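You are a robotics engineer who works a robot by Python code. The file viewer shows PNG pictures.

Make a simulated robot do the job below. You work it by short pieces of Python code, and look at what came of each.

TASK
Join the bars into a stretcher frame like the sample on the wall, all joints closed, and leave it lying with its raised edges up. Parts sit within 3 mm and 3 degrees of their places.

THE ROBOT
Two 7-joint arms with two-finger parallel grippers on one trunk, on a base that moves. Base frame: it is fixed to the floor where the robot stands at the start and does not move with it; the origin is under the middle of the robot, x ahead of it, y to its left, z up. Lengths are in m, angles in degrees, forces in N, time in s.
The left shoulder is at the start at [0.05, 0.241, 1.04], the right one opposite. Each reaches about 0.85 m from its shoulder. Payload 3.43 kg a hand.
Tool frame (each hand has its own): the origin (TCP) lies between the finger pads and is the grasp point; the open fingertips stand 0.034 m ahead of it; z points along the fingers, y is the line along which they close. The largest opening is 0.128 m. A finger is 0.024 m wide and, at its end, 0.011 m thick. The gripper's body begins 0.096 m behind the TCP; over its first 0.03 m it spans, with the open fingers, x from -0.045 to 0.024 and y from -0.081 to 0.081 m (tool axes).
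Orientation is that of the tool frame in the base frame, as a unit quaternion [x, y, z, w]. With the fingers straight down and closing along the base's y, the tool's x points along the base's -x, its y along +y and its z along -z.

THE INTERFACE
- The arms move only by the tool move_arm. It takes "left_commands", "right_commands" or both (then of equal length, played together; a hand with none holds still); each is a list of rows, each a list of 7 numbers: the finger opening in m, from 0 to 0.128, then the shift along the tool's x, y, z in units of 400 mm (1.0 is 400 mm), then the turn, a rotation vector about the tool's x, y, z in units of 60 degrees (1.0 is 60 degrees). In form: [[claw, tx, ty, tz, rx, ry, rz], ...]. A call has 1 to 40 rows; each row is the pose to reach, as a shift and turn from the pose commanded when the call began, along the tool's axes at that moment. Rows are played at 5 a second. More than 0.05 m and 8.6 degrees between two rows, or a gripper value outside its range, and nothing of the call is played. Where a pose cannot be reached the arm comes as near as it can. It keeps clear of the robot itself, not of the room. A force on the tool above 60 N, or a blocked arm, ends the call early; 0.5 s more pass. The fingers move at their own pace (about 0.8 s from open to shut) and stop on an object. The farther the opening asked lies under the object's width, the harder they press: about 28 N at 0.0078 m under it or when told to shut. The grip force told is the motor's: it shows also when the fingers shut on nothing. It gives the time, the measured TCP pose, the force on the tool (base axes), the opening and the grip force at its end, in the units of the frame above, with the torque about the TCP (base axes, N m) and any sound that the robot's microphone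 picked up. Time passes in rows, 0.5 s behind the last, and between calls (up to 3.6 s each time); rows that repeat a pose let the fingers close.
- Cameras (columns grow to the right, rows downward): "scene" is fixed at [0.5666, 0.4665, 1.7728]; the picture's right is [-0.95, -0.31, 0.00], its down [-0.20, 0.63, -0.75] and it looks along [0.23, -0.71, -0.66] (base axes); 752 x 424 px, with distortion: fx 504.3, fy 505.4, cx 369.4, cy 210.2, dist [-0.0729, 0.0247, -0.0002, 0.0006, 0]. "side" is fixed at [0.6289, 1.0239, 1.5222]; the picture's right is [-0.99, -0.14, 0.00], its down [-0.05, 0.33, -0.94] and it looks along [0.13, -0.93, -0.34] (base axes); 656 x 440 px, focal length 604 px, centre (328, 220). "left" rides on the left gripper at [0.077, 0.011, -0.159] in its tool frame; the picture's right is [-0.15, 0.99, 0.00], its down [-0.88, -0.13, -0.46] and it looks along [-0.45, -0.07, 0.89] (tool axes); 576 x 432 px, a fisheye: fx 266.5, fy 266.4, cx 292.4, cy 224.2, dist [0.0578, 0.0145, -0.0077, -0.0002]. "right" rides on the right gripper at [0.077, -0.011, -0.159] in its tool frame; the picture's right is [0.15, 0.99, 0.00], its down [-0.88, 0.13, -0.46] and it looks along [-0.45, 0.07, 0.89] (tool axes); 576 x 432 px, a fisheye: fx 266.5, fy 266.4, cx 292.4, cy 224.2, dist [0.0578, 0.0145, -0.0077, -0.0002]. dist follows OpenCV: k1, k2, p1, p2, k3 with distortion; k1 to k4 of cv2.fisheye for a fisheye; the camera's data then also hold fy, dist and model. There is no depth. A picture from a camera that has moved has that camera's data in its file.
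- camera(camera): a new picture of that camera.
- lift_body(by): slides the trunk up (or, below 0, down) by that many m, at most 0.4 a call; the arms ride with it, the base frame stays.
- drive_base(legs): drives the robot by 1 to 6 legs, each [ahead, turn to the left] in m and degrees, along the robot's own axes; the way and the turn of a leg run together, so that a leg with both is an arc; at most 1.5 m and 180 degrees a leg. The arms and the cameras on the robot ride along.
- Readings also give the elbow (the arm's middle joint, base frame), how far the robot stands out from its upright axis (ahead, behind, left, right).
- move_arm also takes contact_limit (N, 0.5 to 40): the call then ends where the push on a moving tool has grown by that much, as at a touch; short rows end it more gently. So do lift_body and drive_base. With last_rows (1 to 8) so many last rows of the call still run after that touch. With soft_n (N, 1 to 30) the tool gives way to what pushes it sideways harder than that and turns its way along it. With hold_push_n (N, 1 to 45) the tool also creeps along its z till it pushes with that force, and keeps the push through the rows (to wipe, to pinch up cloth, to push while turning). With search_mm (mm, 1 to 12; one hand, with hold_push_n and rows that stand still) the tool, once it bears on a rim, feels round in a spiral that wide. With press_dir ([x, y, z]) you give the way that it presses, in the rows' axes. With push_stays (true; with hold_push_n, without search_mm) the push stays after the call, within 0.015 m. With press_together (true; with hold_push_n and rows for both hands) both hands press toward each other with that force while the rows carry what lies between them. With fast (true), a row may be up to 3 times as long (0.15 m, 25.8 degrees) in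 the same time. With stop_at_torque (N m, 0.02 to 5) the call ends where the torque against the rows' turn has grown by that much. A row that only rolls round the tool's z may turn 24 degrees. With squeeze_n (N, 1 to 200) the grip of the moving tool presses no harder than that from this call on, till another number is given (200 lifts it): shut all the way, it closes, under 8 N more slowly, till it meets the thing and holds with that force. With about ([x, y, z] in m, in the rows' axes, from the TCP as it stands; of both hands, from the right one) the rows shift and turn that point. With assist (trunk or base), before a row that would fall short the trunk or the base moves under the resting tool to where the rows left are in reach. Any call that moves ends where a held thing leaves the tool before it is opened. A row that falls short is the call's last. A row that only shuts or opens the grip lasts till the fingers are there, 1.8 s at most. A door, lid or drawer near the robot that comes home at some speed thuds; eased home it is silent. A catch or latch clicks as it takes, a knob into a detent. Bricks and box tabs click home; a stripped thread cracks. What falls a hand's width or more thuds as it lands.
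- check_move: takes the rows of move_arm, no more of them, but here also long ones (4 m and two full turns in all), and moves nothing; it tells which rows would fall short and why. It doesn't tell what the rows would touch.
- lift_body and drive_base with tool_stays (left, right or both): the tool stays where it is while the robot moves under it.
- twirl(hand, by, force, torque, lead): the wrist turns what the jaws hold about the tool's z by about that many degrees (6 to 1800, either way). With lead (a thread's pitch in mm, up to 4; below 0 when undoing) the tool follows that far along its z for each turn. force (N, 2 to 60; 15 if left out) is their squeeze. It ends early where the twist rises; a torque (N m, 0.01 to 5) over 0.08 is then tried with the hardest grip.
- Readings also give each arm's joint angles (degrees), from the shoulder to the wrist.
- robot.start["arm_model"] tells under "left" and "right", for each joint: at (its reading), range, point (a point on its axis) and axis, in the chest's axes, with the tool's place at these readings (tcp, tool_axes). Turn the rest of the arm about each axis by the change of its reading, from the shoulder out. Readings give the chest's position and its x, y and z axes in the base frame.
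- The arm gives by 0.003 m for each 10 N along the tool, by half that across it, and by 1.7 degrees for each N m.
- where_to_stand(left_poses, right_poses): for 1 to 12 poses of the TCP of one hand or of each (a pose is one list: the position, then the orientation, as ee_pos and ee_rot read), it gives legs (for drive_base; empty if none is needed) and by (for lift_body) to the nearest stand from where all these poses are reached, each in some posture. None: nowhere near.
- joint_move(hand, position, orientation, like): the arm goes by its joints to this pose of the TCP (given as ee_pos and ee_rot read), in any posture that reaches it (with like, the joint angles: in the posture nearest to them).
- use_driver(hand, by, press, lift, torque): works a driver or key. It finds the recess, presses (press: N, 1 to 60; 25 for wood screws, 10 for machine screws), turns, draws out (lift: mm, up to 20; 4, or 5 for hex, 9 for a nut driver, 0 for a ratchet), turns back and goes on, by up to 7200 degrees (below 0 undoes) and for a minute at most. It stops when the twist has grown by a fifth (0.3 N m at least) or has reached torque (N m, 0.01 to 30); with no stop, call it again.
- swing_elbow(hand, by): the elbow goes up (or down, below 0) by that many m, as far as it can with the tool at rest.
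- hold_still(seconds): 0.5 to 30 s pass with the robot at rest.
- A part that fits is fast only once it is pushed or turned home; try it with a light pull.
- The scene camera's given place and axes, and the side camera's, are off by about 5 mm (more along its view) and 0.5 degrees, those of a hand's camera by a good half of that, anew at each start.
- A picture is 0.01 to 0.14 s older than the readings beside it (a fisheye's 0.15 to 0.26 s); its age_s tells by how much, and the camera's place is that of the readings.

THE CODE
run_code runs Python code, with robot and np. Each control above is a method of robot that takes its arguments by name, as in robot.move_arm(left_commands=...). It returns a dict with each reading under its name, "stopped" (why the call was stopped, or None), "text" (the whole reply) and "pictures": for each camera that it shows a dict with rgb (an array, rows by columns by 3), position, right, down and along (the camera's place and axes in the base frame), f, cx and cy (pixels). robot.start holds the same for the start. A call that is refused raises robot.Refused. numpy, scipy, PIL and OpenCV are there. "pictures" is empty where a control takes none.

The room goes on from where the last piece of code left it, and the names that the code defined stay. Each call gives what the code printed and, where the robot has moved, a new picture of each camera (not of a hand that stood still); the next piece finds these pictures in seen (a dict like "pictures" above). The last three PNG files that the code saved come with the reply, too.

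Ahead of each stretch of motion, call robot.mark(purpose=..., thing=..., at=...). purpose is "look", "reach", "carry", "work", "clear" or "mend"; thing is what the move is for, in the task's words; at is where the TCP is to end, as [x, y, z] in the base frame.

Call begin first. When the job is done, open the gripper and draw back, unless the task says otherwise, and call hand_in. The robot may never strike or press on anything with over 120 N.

Request:
begin()

```text
The code runs in /workdir/runs/start0.
time_s: 0.0
left_ee_pos: [0.3728, 0.001, 1.1957]
left_ee_rot: [0.0, 1.0, 0.0, 0.0]
left_wrist_force: [-0.1, -0.2, -0.6]
left_ft_torque: [-0.02, -0.01, 0.0]
left_width: 0.1278
left_grasp_force: 0.1
left_joint angles: [144.2, 1.1, -97.4, 54.2, 140.0, -115.2, 61.2]
left_elbow: [0.2352, 0.2268, 1.289]
right_ee_pos: [0.3053, -0.3172, 1.1927]
right_ee_rot: [-0.001, 1.0, -0.001, 0.001]
right_wrist_force: [0.3, 0.8, -0.2]
right_ft_torque: [0.0, 0.03, 0.01]
right_width: 0.128
right_grasp_force: 0.2
right_joint angles: [0.2, 140.6, 36.1, 86.4, -34.3, 115.2, -152.7]
right_elbow: [0.0632, -0.4295, 1.2889]
trunk travel left (down, up): [-0.211, 0.19]
robot x, y, heading: [0.0003, 0.0011, 0.2]
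stands out: [0.419, 0.28, 0.294, 0.502]
chest position: [0.0009, 0.0002, 1.0394]
chest axes: [[1.0, 0.0, 0.0], [0.0, 1.0, 0.0], [0.0, 0.0, 1.0]]
at 0 s; pictures: scene, right, left, side
```

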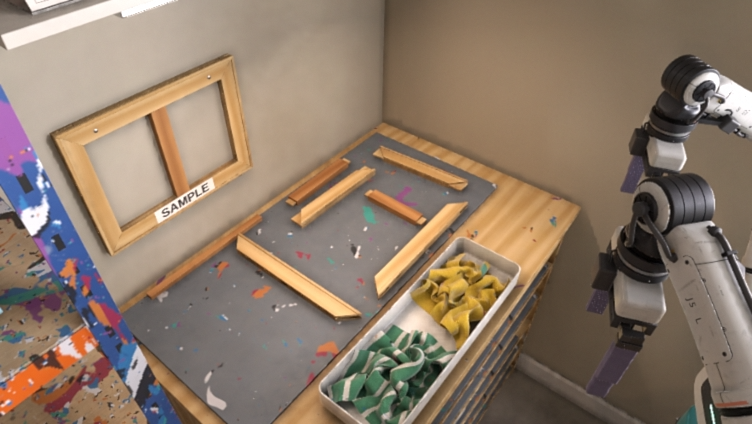

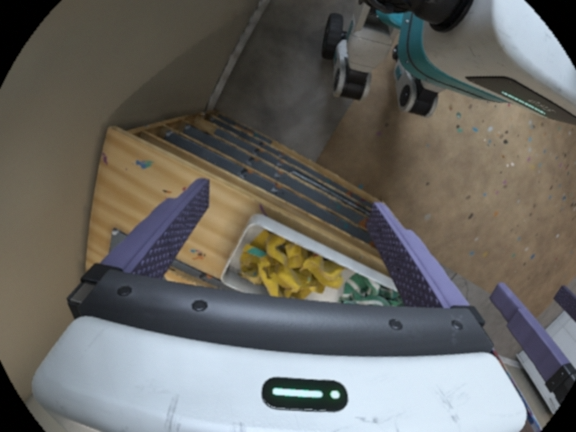

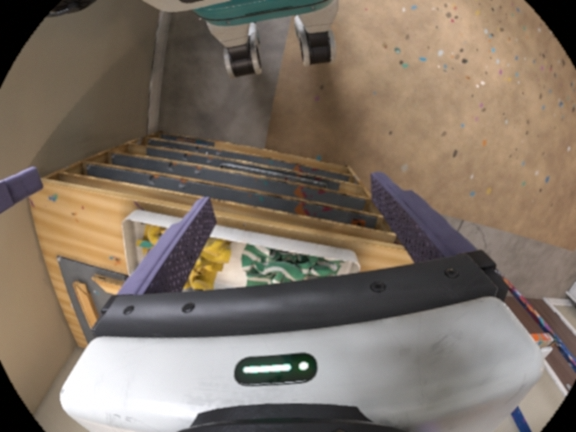

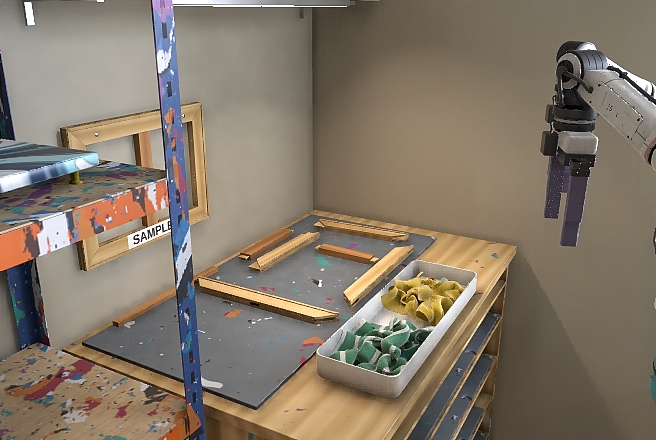

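```python
import cv2, os
from PIL import Image
print(os.getcwd())
S=robot.start
print(S.keys())
for k,p in S['pictures'].items():
    print(k,{a:(b if a!='rgb' else b.shape) for a,b in p.items()})
def crop(p,box,sc,name):
    im=Image.fromarray(p['rgb'] if isinstance(p,dict) else p).crop(box)
    im=im.resize((int(im.width*sc),int(im.height*sc)),Image.BICUBIC); im.save(name)
P0=S['pictures']
crop(P0['scene'],(220,120,520,340),4,'a.png')
crop(P0['side'],(170,200,450,340),4.5,'b.png')
crop(P0['scene'],(30,40,290,310),4,'c.png')
print(S['arm_model'])
```

```text
/workdir/runs/start0
dict_keys(['stopped', 'text', 'time_s', 'left_ee_pos', 'left_ee_rot', 'left_wrist_force', 'left_ft_torque', 'left_width', 'left_grasp_force', 'left_joint angles', 'left_elbow', 'right_ee_pos', 'right_ee_rot', 'right_wrist_force', 'right_ft_torque', 'right_width', 'right_grasp_force', 'right_joint angles', 'right_elbow', 'trunk travel left (down, up)', 'robot x, y, heading', 'stands out', 'chest position', 'chest axes', 'pictures', 'arm_model'])
scene {'position': array([0.5666, 0.4665, 1.7728]), 'right': array([-0.9517, -0.307 ,  0.    ]), 'down': array([-0.2041,  0.6326, -0.7471]), 'along': array([ 0.2294, -0.711 , -0.6647]), 'f': 504.3, 'cx': 369.4, 'cy': 210.2, 'fy': 505.4, 'dist': array([-0.0729,  0.0247, -0.0002,  0.0006,  0.    ]), 'model': 'radial', 'age_s': 0.092, 'rgb': (424, 752, 3)}
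right {'position': array([ 0.2272, -0.3277,  1.352 ]), 'right': array([-1.458e-01,  9.893e-01,  7.000e-04]), 'down': array([0.8802, 0.1294, 0.4566]), 'along': array([ 0.4516,  0.0672, -0.8896]), 'f': 266.5, 'cx': 292.4, 'cy': 224.2, 'fy': 266.4, 'dist': array([ 0.0578,  0.0145, -0.0077, -0.0002]), 'model': 'fisheye', 'age_s': 0.182, 'rgb': (432, 576, 3)}
left {'position': array([0.2951, 0.0122, 1.353 ]), 'right': array([1.472e-01, 9.891e-01, 1.000e-04]), 'down': array([ 0.8799, -0.1311,  0.4567]), 'along': array([ 0.4518, -0.0672, -0.8896]), 'f': 266.5, 'cx': 292.4, 'cy': 224.2, 'fy': 266.4, 'dist': array([ 0.0578,  0.0145, -0.0077, -0.0002]), 'model': 'fisheye', 'age_s': 0.201, 'rgb': (432, 576, 3)}
side {'position': array([0.6289, 1.0239, 1.5222]), 'right': array([-0.9899, -0.1418,  0.    ]), 'down': array([-0.0478,  0.3335, -0.9416]), 'along': array([ 0.1336, -0.932 , -0.3369]), 'f': 604.4, 'cx': 328.0, 'cy': 220.0, 'age_s': 0.048, 'rgb': (440, 656, 3)}
{'left': {'at': [144.2, 1.09, -97.43, 54.22, 139.96, -115.17, 61.19], 'range': [[-66.0, 170.0], [-23.0, 147.0], [-147.0, 147.0], [2.0, 144.0], [-164.0, 164.0], [-115.0, 115.0], [-172.0, 172.0]], 'point': [[0.05, 0.1768, 0.0], [0.05, 0.2412, 0.0], [0.1044, 0.2429, 0.0754], [0.2336, 0.2272, 0.2502], [0.2836, 0.163, 0.3049], [0.3726, 0.0012, 0.3916], [0.3726, 0.0012, 0.3366]], 'axis': [[0.0, -1.0, 0.0], [-0.8111, 0.0, 0.585], [-0.5848, -0.0191, -0.8109], [0.8028, 0.1292, -0.582], [-0.436, 0.7931, -0.4253], [-0.8763, -0.4818, -0.0002], [-0.0002, -0.0001, 1.0]], 'slides': [False, False, False, False, False, False, False], 'tcp': [0.3726, 0.0012, 0.1556], 'tool_axes': [[-1.0, 0.0001, -0.0002], [0.0001, 1.0, 0.0001], [0.0002, 0.0001, -1.0]]}, 'right': {'at': [0.23, 140.63, 36.14, 86.38, -34.29, 115.16, -152.68], 'range': [[-66.0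, 170.0], [-23.0, 147.0], [-147.0, 147.0], [2.0, 144.0], [-164.0, 164.0], [-115.0, 115.0], [-172.0, 172.0]], 'point': [[0.05, -0.1767, 0.0], [0.05, -0.2411, 0.0], [0.0497, -0.3001, 0.0719], [0.0652, -0.4287, 0.2472], [0.1413, -0.4021, 0.303], [0.3054, -0.3174, 0.3898], [0.3054, -0.3174, 0.3348]], 'axis': [[0.0, -1.0, 0.0], [-1.0, 0.0, -0.004], [-0.0031, -0.6344, 0.773], [-0.5918, 0.6243, 0.5099], [0.8043, 0.415, 0.4254], [-0.4586, 0.8887, 0.0001], [0.0002, 0.0003, -1.0]], 'slides': [False, False, False, False, False, False, False], 'tcp': [0.3054, -0.3174, 0.1538], 'tool_axes': [[-1.0, 0.0004, -0.0002], [0.0004, 1.0, 0.0003], [0.0002, 0.0003, -1.0]]}}
at 0 s; pictures: a.png, b.png, c.png
```

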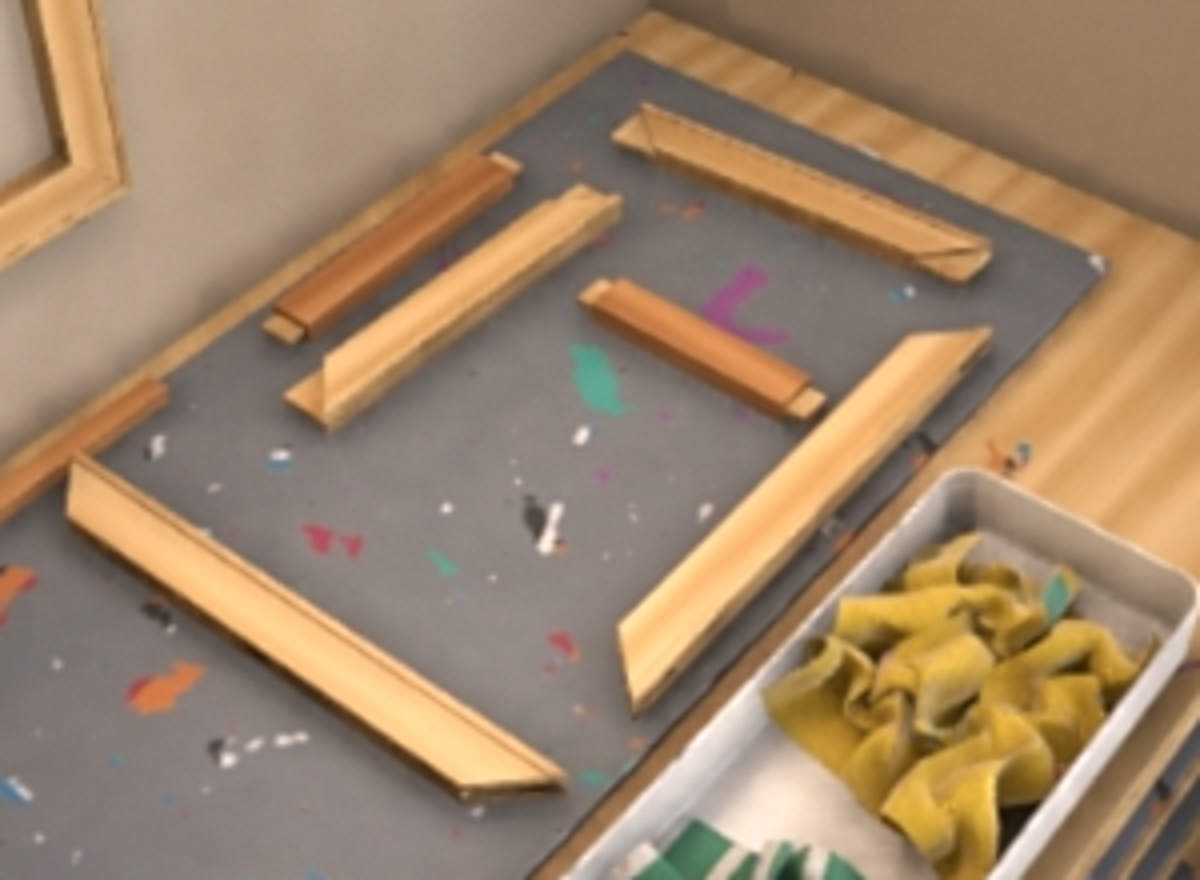

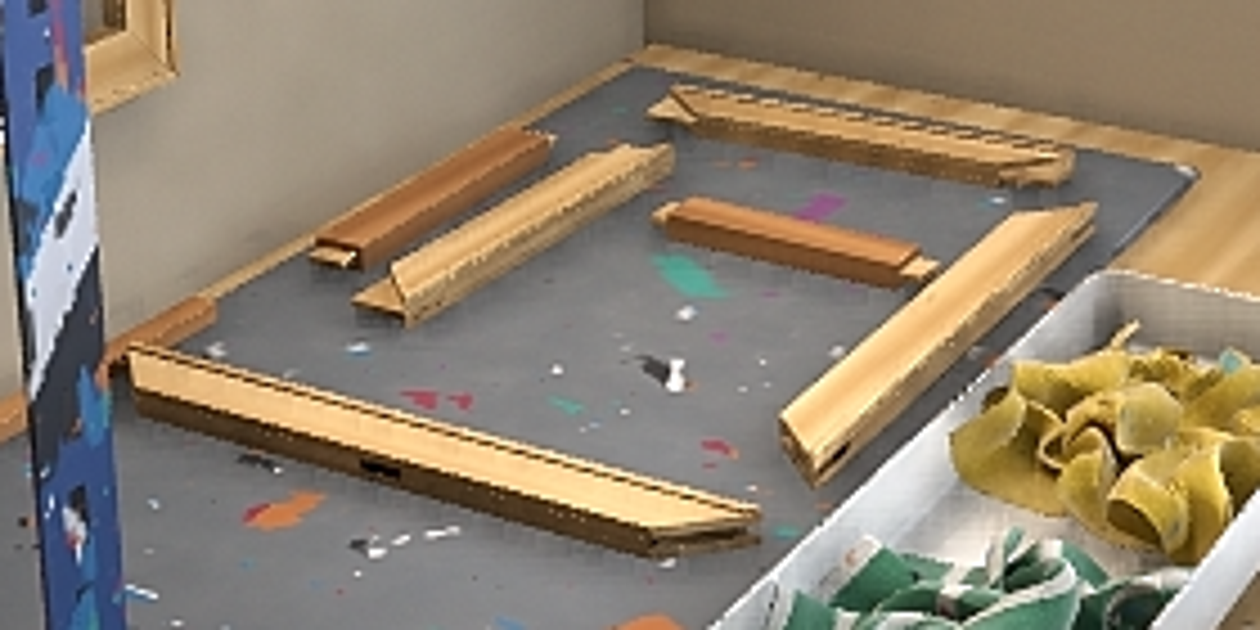

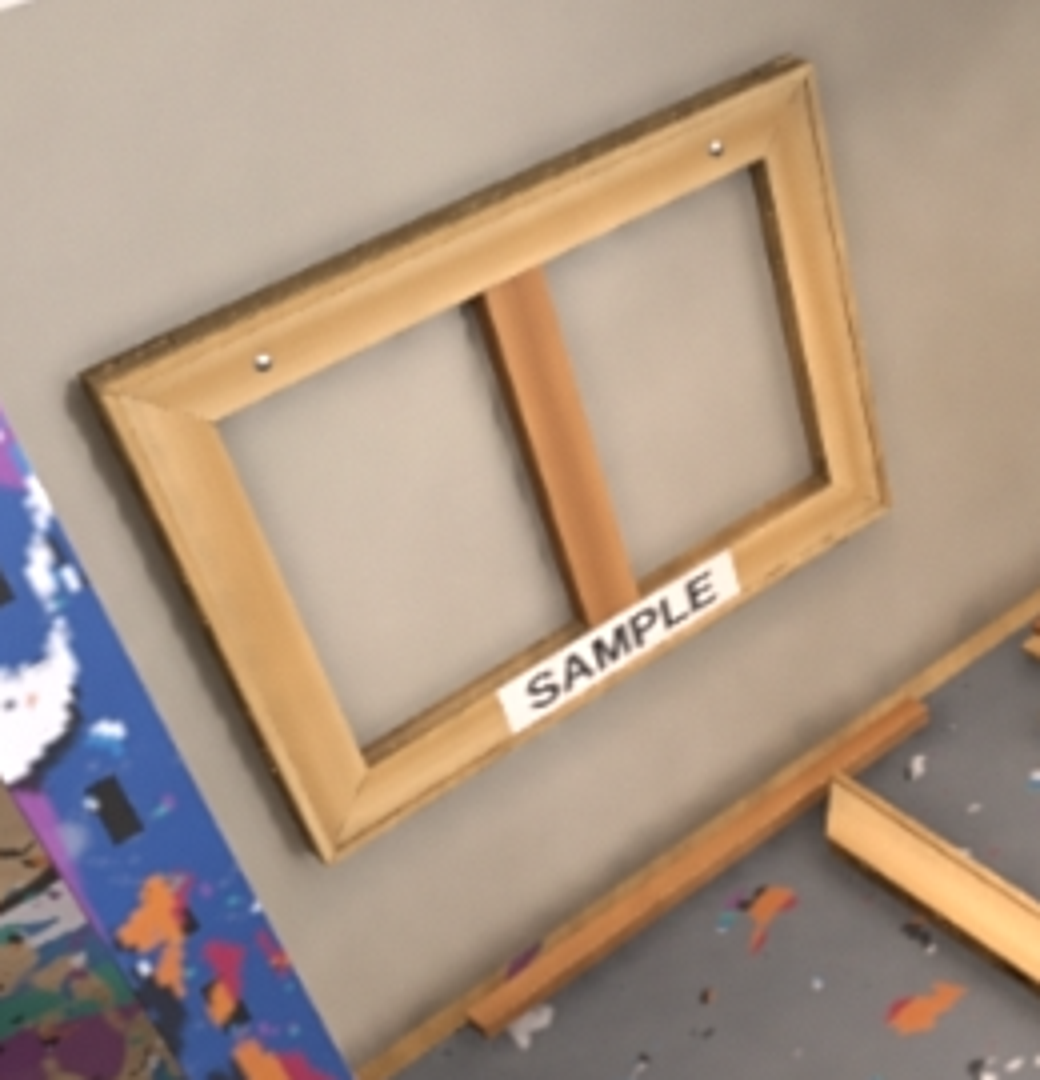

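```python
from scipy.spatial.transform import Rotation as Rot
def ray(p,u,v):
    K=np.array([[p['f'],0,p['cx']],[0,p.get('fy',p['f']),p['cy']],[0,0,1.]])
    pt=np.array([[[u,v]]],float)
    if p.get('model')=='fisheye': n=cv2.fisheye.undistortPoints(pt,K,np.array(p['dist']))[0,0]
    elif 'dist' in p: n=cv2.undistortPoints(pt,K,np.array(p['dist']))[0,0]
    else: n=np.array([(u-p['cx'])/p['f'],(v-p['cy'])/p['f']])
    d=p['right']*n[0]+p['down']*n[1]+p['along']
    return np.array(p['position']),d/np.linalg.norm(d)
def proj(p,X):
    X=np.atleast_2d(np.array(X,float))-p['position']
    x=X@p['right'];y=X@p['down'];z=X@p['along']
    fy=p.get('fy',p['f'])
    if p.get('model')=='fisheye':
        r=np.hypot(x,y)+1e-12;th=np.arctan2(r,z);k=p['dist']
        td=th*(1+k[0]*th**2+k[1]*th**4+k[2]*th**6+k[3]*th**8)
        a,b=x/r*td,y/r*td
    else:
        a,b=x/z,y/z
        if 'dist' in p:
            k1,k2,p1,p2,k3=p['dist'];r2=a*a+b*b;q=1+k1*r2+k2*r2**2+k3*r2**3
            a,b=a*q+2*p1*a*b+p2*(r2+2*a*a),b*q+p1*(r2+2*b*b)+2*p2*a*b
    return np.stack([p['f']*a+p['cx'],fy*b+p['cy']],1)
def tri(*obs):
    A=np.zeros((3,3));b=np.zeros(3);rs=[ray(*o) for o in obs]
    for o,d in rs:
        M=np.eye(3)-np.outer(d,d);A+=M;b+=M@o
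    X=np.linalg.solve(A,b)
    return X,[np.linalg.norm(np.cross(X-o,d)) for o,d in rs]
def onz(p,u,v,z):
    o,d=ray(p,u,v);return o+d*(z-o[2])/d[2]
np.set_printoptions(precision=4,suppress=True,linewidth=160)
def avg(cam,n=8):
    ps=[robot.camera(camera=cam)['pictures'][cam] for i in range(n)]
    p=dict(ps[-1]);p['rgb']=np.mean([q['rgb'].astype(float) for q in ps],0).round().astype(np.uint8);return p
sc=avg('scene',6);sd=avg('side',6)
print(np.abs(sc['rgb'].astype(int)-P0['scene']['rgb']).mean())
A=lambda x,y:(sc,220+(x+.5)/4-.5,120+(y+.5)/4-.5)
B=lambda x,y:(sd,170+(x+.5)/4.5-.5,200+(y+.5)/4.5-.5)
for n,a,b in [('L1 tip near',(567,778),(760,510)),('L1 inner near',(461,785),(650,530)),('L1 tip far',(77,455),(130,343)),('L2 tip',(991,328),(1096,203)),('L2 in',(908,337),(1015,213)),('L2 in2',(620,627),(781,415)),('L2 tip2',(634,700),(812,460)),('white spot',(581,435),(686,313)),('white2',(447,508),(557,370)),('green',(597,378),(688,276)),('tablecorner',(652,12),(648,45)),('mat corner',(627,51),(636,66)),('blue white',(280,457),(358,348)),('red',(562,644),(718,447))]:
    print(n,tri(A(*a),B(*b)))
print(tri((sc,581,207),(sd,517,247)))
print(tri((sc,214,399),(sd,210,383)))
print(robot.camera(camera='side')['text'])
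```

```text
0.6712581961728891
L1 tip near (array([ 0.7815, -0.1618,  0.8772]), [np.float64(0.006415527866727506), np.float64(0.006415527866727303)])
L1 inner near (array([ 0.8344, -0.1419,  0.8735]), [np.float64(0.007694012325133352), np.float64(0.00769401232513312)])
L1 tip far (array([ 1.1536, -0.298 ,  0.882 ]), [np.float64(0.00737706739971074), np.float64(0.007377067399711317)])
L2 tip (array([ 0.6238, -0.6162,  0.8676]), [np.float64(0.00877668121500193), np.float64(0.008776681215002104)])
L2 in (array([ 0.6753, -0.585 ,  0.8709]), [np.float64(0.00961457823064884), np.float64(0.00961457823064862)])
L2 in2 (array([ 0.786 , -0.2766,  0.8728]), [np.float64(0.00780339653626562), np.float64(0.007803396536265467)])
L2 tip2 (array([ 0.7634, -0.2282,  0.8721]), [np.float64(0.006932988939842737), np.float64(0.006932988939842871)])
white spot (array([ 0.8634, -0.4409,  0.8546]), [np.float64(0.008878146940568396), np.float64(0.008878146940568146)])
white2 (array([ 0.9232, -0.3505,  0.8558]), [np.float64(0.008386344292118816), np.float64(0.008386344292118682)])
green (array([ 0.871 , -0.4984,  0.8533]), [np.float64(0.008894329078468693), np.float64(0.008894329078468707)])
tablecorner (array([ 0.9753, -0.975 ,  0.8393]), [np.float64(0.008986184980200502), np.float64(0.008986184980200785)])
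mat corner (array([ 0.9714, -0.892 ,  0.8509]), [np.float64(0.009859772605051104), np.float64(0.00985977260505117)])
blue white (array([ 1.0408, -0.3563,  0.8596]), [np.float64(0.008512372433543719), np.float64(0.008512372433543608)])
red (array([ 0.8187, -0.2669,  0.8565]), [np.float64(0.007914039597689024), np.float64(0.00791403959768919)])
(array([ 0.3091, -0.7484,  0.8238]), [np.float64(0.00831661323020352), np.float64(0.008316613230203648)])
(array([0.9902, 0.1074, 0.8604]), [np.float64(0.008549948305143973), np.float64(0.0085499483051441)])
taken
at 0 s; pictures: none, as the robot has not moved
```

```python
def topview(p,z,c,size,res,ang=0,grid=0.1,name=None):
    # image up = direction ang (deg from base x); c centre; size=(along up, across)
    a=np.radians(ang);U=np.array([np.cos(a),np.sin(a)]);V=np.array([-np.sin(a),np.cos(a)])
    H=int(size[0]/res);W=int(size[1]/res)
    ii,jj=np.mgrid[0:H,0:W]
    xy=np.array(c)[None,None]+((H/2-ii)*res)[...,None]*U+((W/2-jj)*res)[...,None]*V
    X=np.concatenate([xy,np.full((H,W,1),z)],2).reshape(-1,3)
    uv=proj(p,X).reshape(H,W,2).astype(np.float32)
    im=cv2.remap(p['rgb'],uv[...,0],uv[...,1],cv2.INTER_CUBIC)
    if grid:
        cu=np.dot(c,U);cv=np.dot(c,V);ov=im.copy()
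        for g in np.arange(np.ceil((cu-size[0]/2)/grid),np.floor((cu+size[0]/2)/grid)+1)*grid:
            i=int(round(H/2-(g-cu)/res));cv2.line(ov,(0,i),(W,i),(0,255,255),1);cv2.putText(im,'%.3g'%g,(2,i-2),0,0.45,(255,255,0),1);cv2.putText(ov,'%.3g'%g,(2,i-2),0,0.45,(255,255,0),1)
        for g in np.arange(np.ceil((cv-size[1]/2)/grid),np.floor((cv+size[1]/2)/grid)+1)*grid:
            j=int(round(W/2-(g-cv)/res));cv2.line(ov,(j,0),(j,H),(0,255,255),1);cv2.putText(im,'%.3g'%g,(j+2,12),0,0.45,(255,255,0),1);cv2.putText(ov,'%.3g'%g,(j+2,12),0,0.45,(255,255,0),1)
        im=cv2.addWeighted(im,.75,ov,.25,0)
    if name: Image.fromarray(im).save(name)
    return im
topview(sc,0.855,(0.8,-0.35),(1.1,1.4),0.001,0,0.1,'a.png')
topview(sd,0.855,(0.8,-0.35),(1.1,1.4),0.001,0,0.1,'b.png')
crop(sd,(0,0,656,440),2,'c.png')
```

```text
at 0 s; pictures: a.png, b.png, c.png
```

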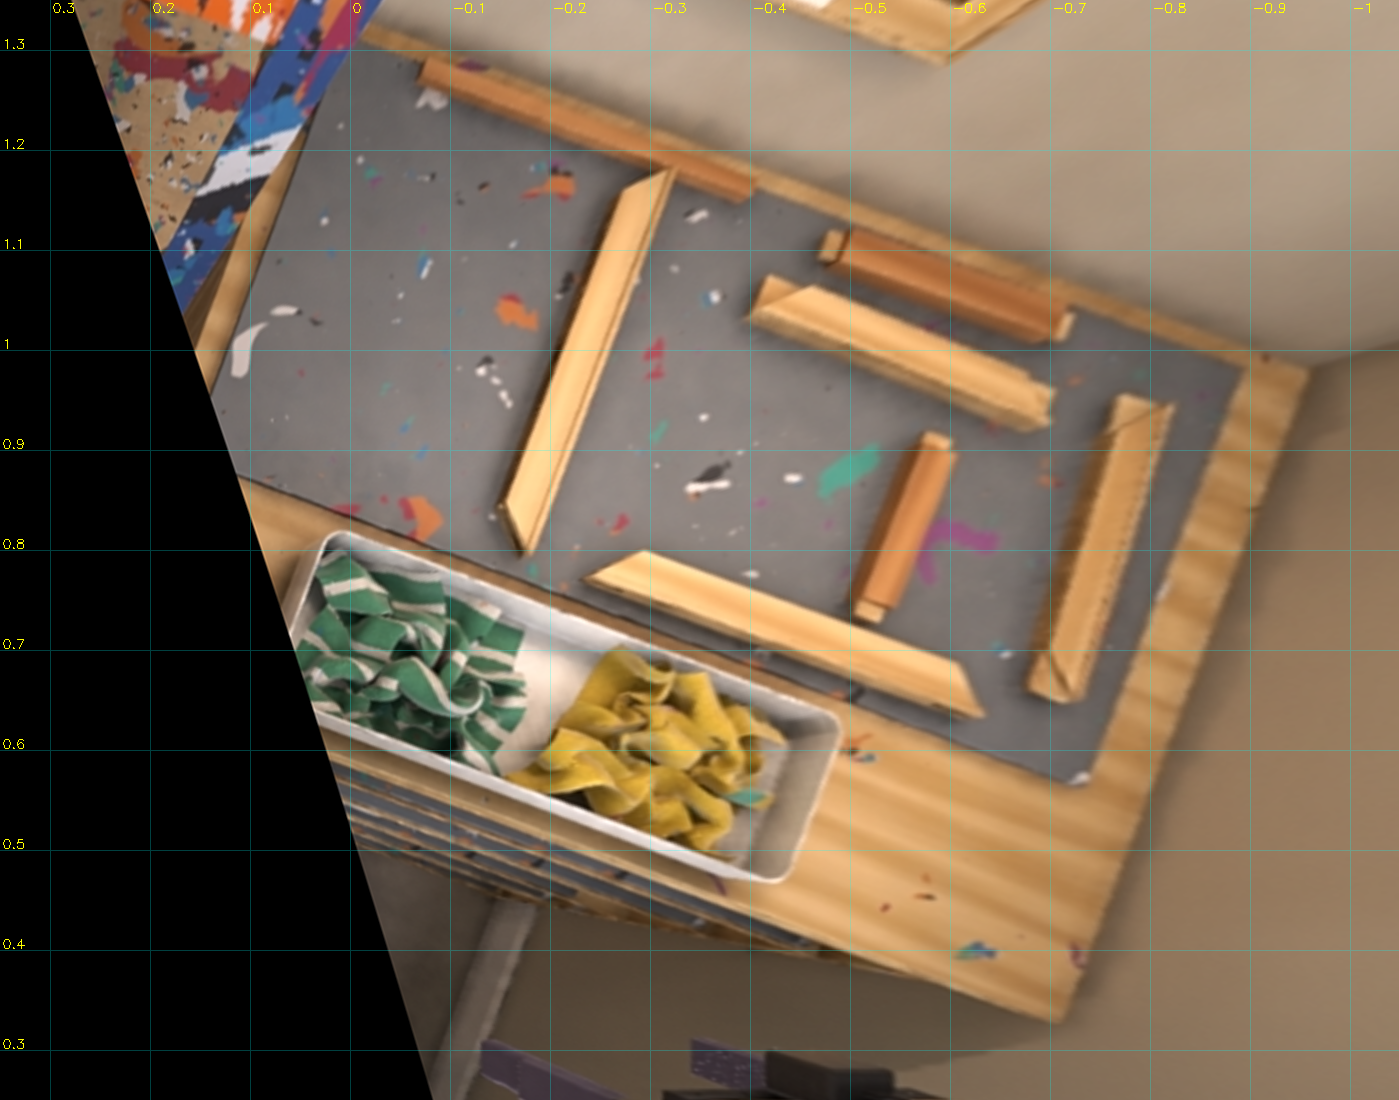

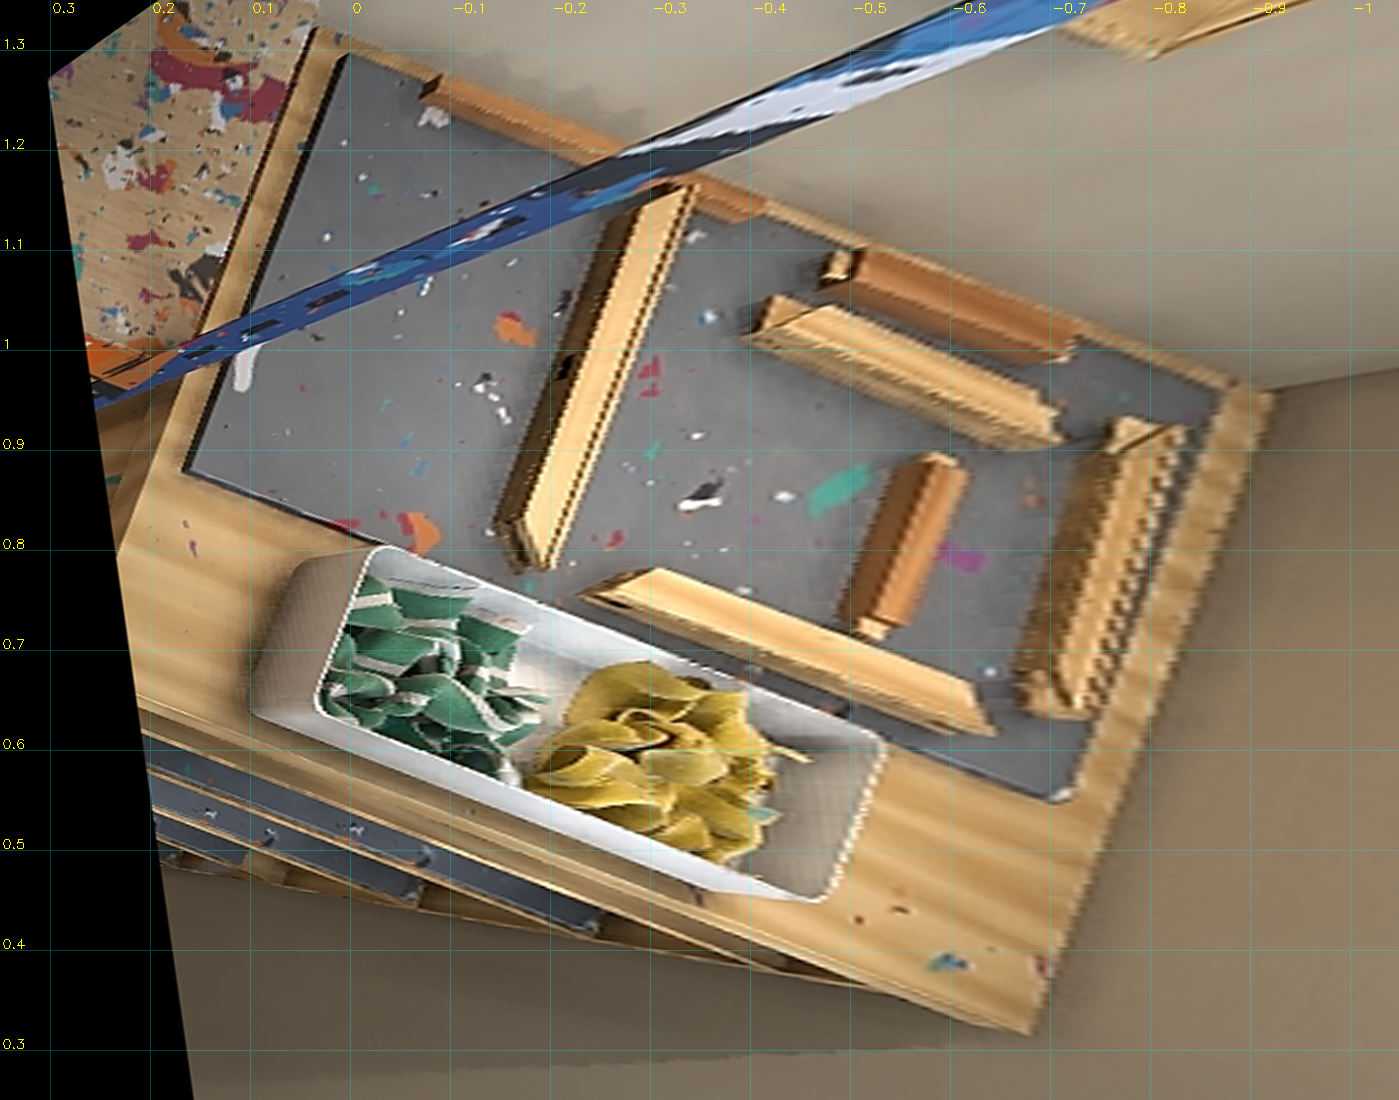

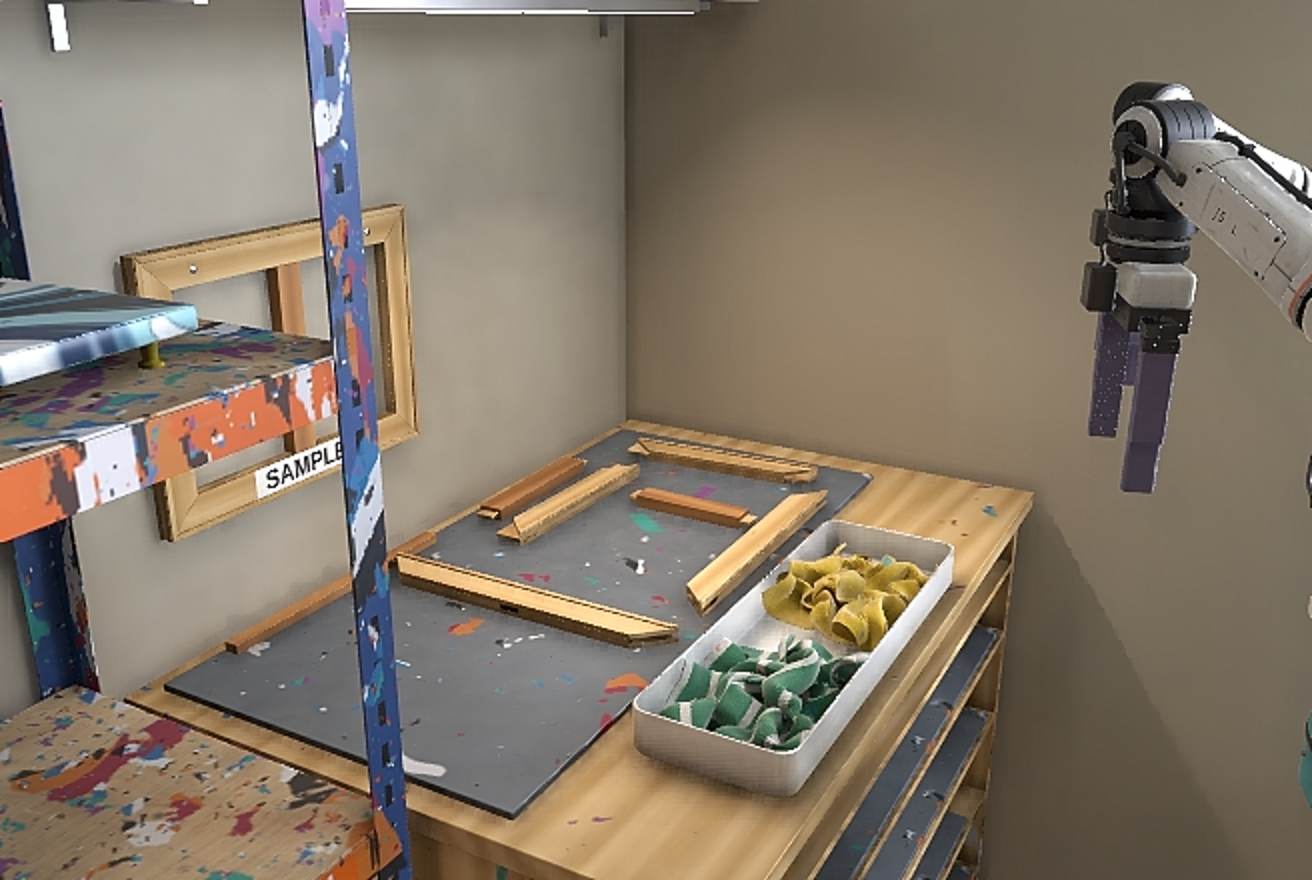

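```python
def tile(items,name,cols=2):
    ims=[]
    for p,box,s in items:
        im=Image.fromarray(p['rgb']).crop(box);ims.append(im.resize((int(im.width*s),int(im.height*s)),Image.LANCZOS))
    w=max(i.width for i in ims);h=max(i.height for i in ims);rows=-(-len(ims)//cols)
    o=Image.new('RGB',(w*cols,h*rows))
    for k,i in enumerate(ims):o.paste(i,((k%cols)*w,(k//cols)*h))
    o.save(name)
tile([(sd,(230,220,330,280),8),(sd,(305,205,425,265),6.6),(sd,(290,270,390,330),8),(sd,(185,260,285,320),8)],'a.png')
tile([(sc,(280,150,380,230),7),(sc,(365,135,475,215),6.5),(sc,(310,255,410,335),7),(sc,(360,180,475,260),6.2)],'b.png')
tile([(sd,(530,140,610,260),7),(sc,(570,280,660,410),6.5),(sc,(600,120,700,210),5)],'c.png',3)
```

```text
at 0 s; pictures: a.png, b.png, c.png
```

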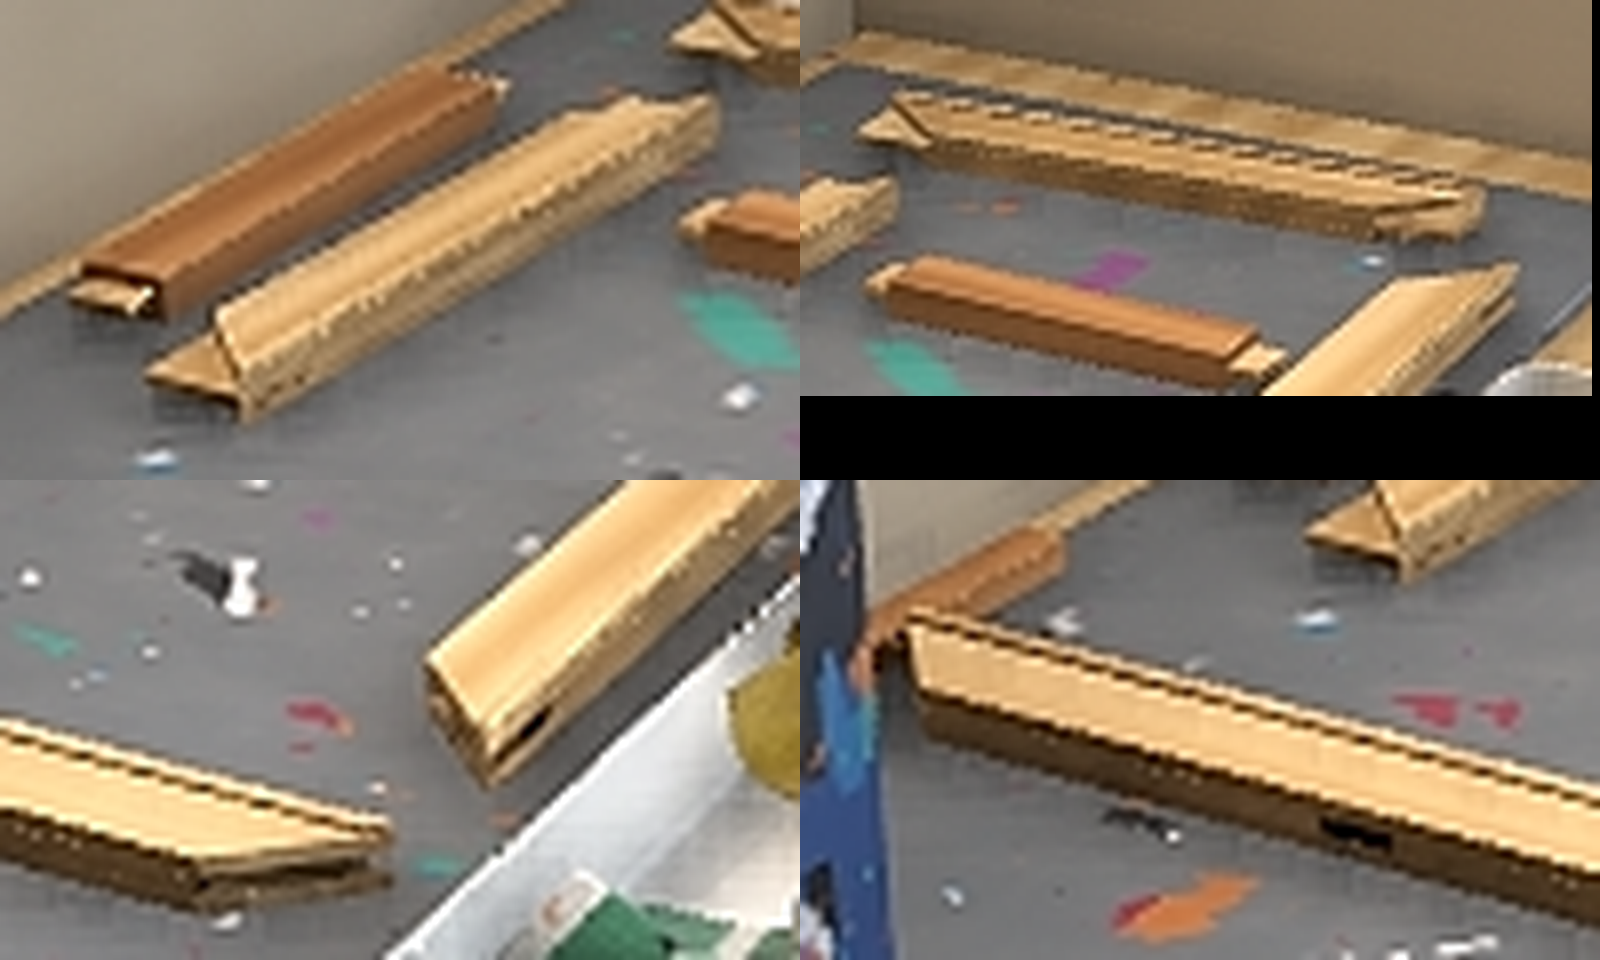

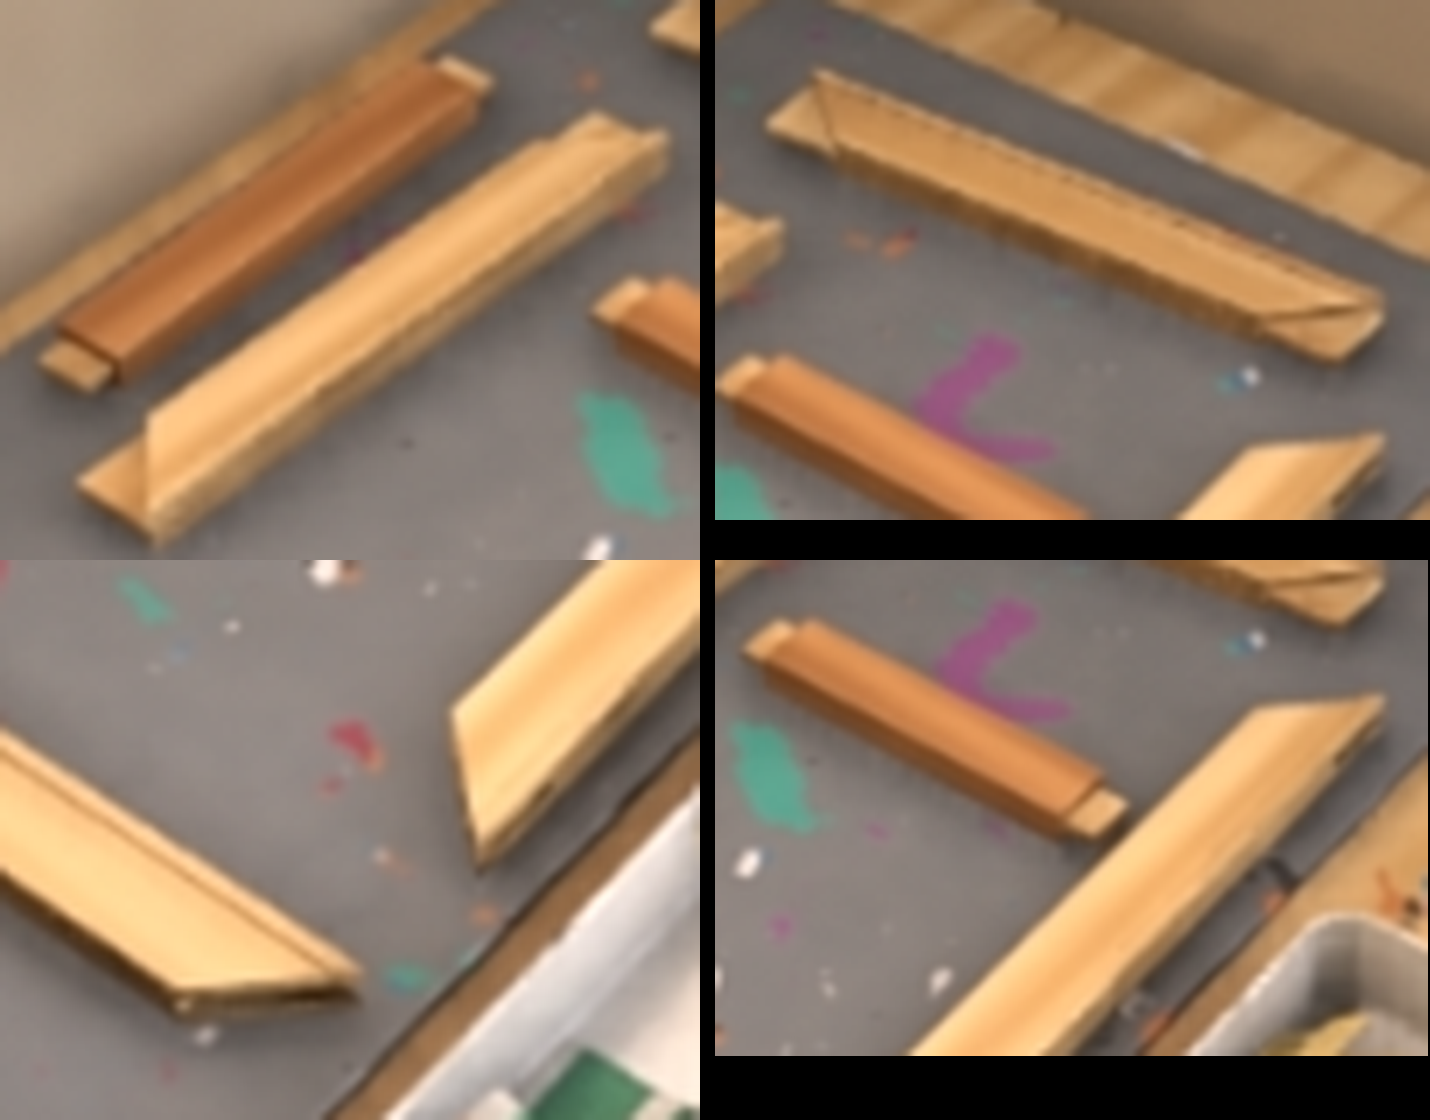

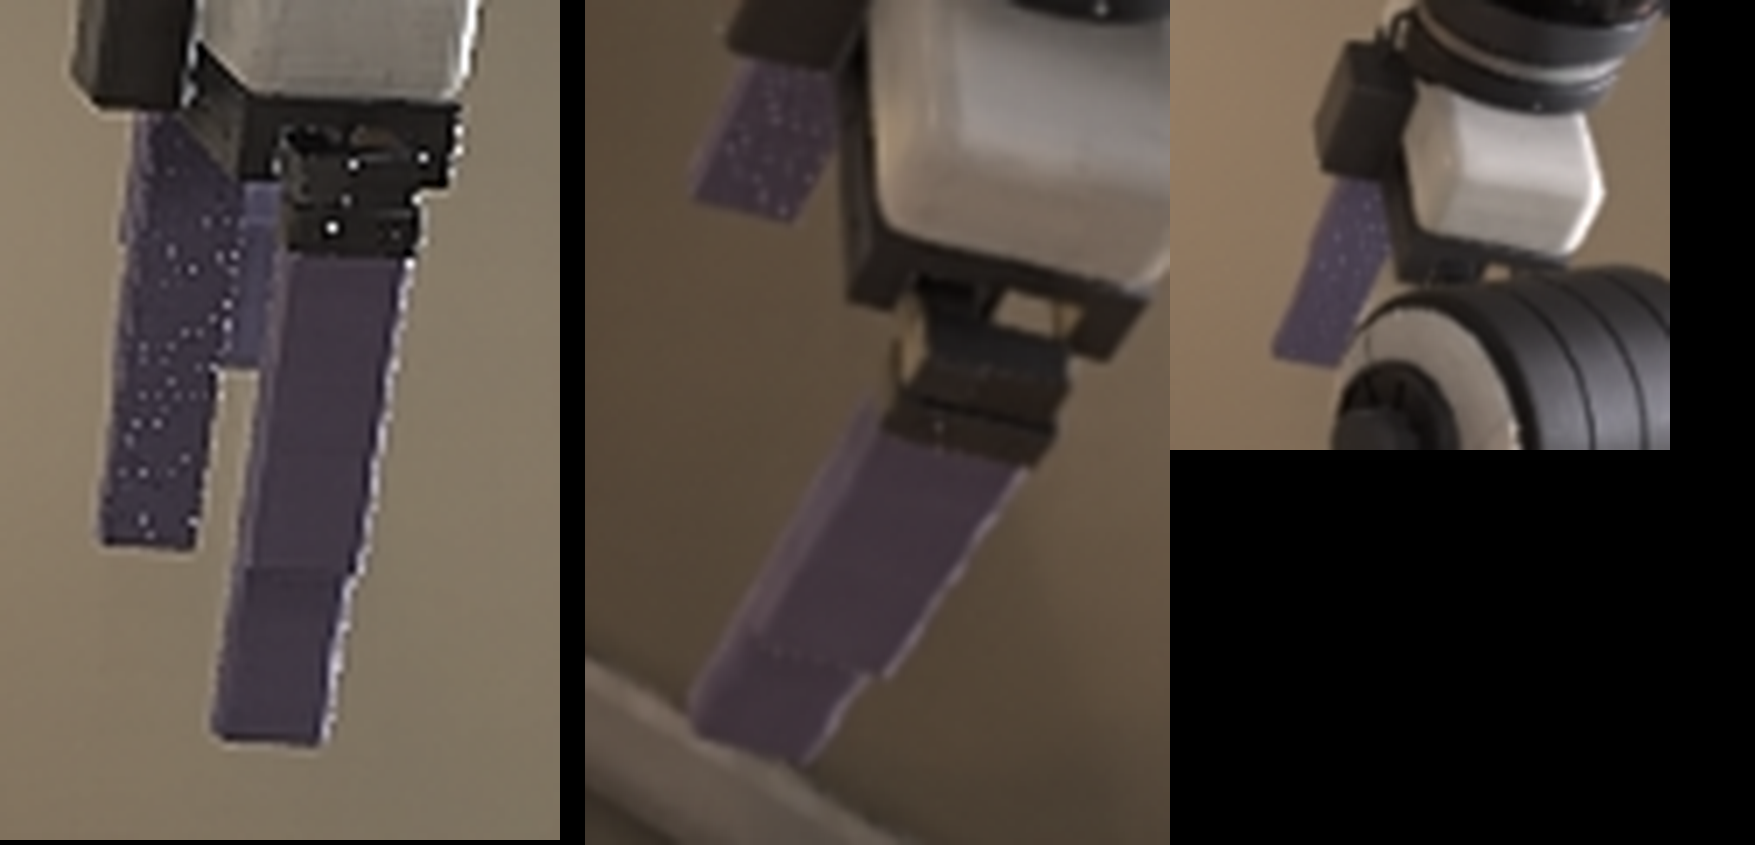

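```python
TA=np.radians(-20.5)
def setTA(a):
    global TA,U,V,RT
    TA=np.radians(a);U=np.array([np.cos(TA),np.sin(TA),0]);V=np.array([-np.sin(TA),np.cos(TA),0]);RT=np.stack([U,V,[0,0,1]],1)
setTA(-20.5)
W=lambda *t: RT@np.array(t if len(t)==3 else t[0],float)
T=lambda X: RT.T@np.array(X,float)
lf=avg('left',3);rt=avg('right',3)
for px in [(243,75),(318,63),(260,27),(200,15),(335,5)]: print(px,onz(lf,*px,0.04),onz(lf,*px,0.15),onz(lf,*px,0.25))
print('table foot',T(onz(lf,155,135,0)),T(onz(lf,350,167,0)),T(onz(rt,207,112,0)),'wall',T(onz(lf,168,20,0)),T(onz(rt,268,5,0)))
# shelf post
for px in [(163,10),(195,430)]:
    o,d=ray(sd,*px);print('side ray',T(o),T(d))
for px in [(20,150),(150,400)]:
    o,d=ray(sc,*px);print('scene ray',T(o),T(d))
def Rdown(yaw,pitch=0,pdir=0):
    # yaw about z in table frame (0: fingers close along v, camera on robot's side); then lean so the fingers point toward pdir
    R0=Rot.from_quat([0,1,0,0])
    ax=np.array([np.sin(np.radians(pdir)),-np.cos(np.radians(pdir)),0])
    return Rot.from_matrix(RT)*Rot.from_rotvec(ax*np.radians(pitch))*Rot.from_euler('z',yaw,degrees=True)*R0
def pose(t,R): return list(W(t))+list(R.as_quat())
for t,pit in [((0.9,0.1,0.9),0),((1.0,0.1,0.9),0),((1.05,0.1,0.9),0),((1.1,0.1,0.9),0),((1.18,0.2,0.9),0),((1.18,0.2,0.9),30),((1.18,0.2,0.9),45),((1.18,0.2,0.9),60)]:
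    r=robot.where_to_stand(left_poses=[pose(t,Rdown(0,pit))]);print(t,pit,r['text'])
crop(lf,(0,0,576,432),2,'a.png');crop(rt,(0,0,576,432),2,'b.png')
```

```text
(243, 75) [ 0.157  -0.1992  0.04  ] [ 0.1686 -0.1815  0.15  ] [ 0.1791 -0.1654  0.25  ]
(318, 63) [0.1569 0.1516 0.04  ] [0.1684 0.14   0.15  ] [0.179  0.1293 0.25  ]
(260, 27) [-0.0512 -0.0842  0.04  ] [-0.0221 -0.0761  0.15  ] [ 0.0042 -0.0688  0.25  ]
(200, 15) [-0.175  -0.3489  0.04  ] [-0.1356 -0.3186  0.15  ] [-0.0998 -0.2911  0.25  ]
(335, 5) [-0.1089  0.2667  0.04  ] [-0.075   0.2453  0.15  ] [-0.0442  0.226   0.25  ]
table foot [ 0.5804 -0.57    0.    ] [0.5574 0.4856 0.    ] [ 0.5881 -0.5707  0.    ] wall [-0.0167 -0.5666  0.    ] [-0.0087 -0.5407  0.    ]
side ray [0.2305 1.1793 1.5222] [ 0.6835 -0.7299 -0.0089]
side ray [0.2305 1.1793 1.5222] [ 0.5443 -0.5715 -0.6141]
scene ray [0.3673 0.6354 1.7728] [ 0.8705 -0.1658 -0.4633]
scene ray [0.3673 0.6354 1.7728] [ 0.564  -0.0937 -0.8204]
(0.9, 0.1, 0.9) 0 legs: [[0.0, -18.4], [0.2372, 0.0], [0.0, -41.6]]
by: 0.0
(1.0, 0.1, 0.9) 0 legs: [[0.0, -18.4], [0.2372, 0.0], [0.0, -71.6]]
by: 0.1
(1.05, 0.1, 0.9) 0 legs: [[0.0, -18.4], [0.2372, 0.0], [0.0, -71.6]]
by: 0.1
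(1.1, 0.1, 0.9) 0 legs: None
by: None
(1.18, 0.2, 0.9) 0 legs: None
by: None
(1.18, 0.2, 0.9) 30 legs: None
by: None
(1.18, 0.2, 0.9) 45 legs: [[0.0, -18.4], [0.2372, 0.0], [0.0, -71.6]]
by: 0.0
(1.18, 0.2, 0.9) 60 legs: [[0.0, -18.4], [0.2372, 0.0], [0.0, -71.6]]
by: 0.0
at 0 s; pictures: scene, side, a.png, b.png
```

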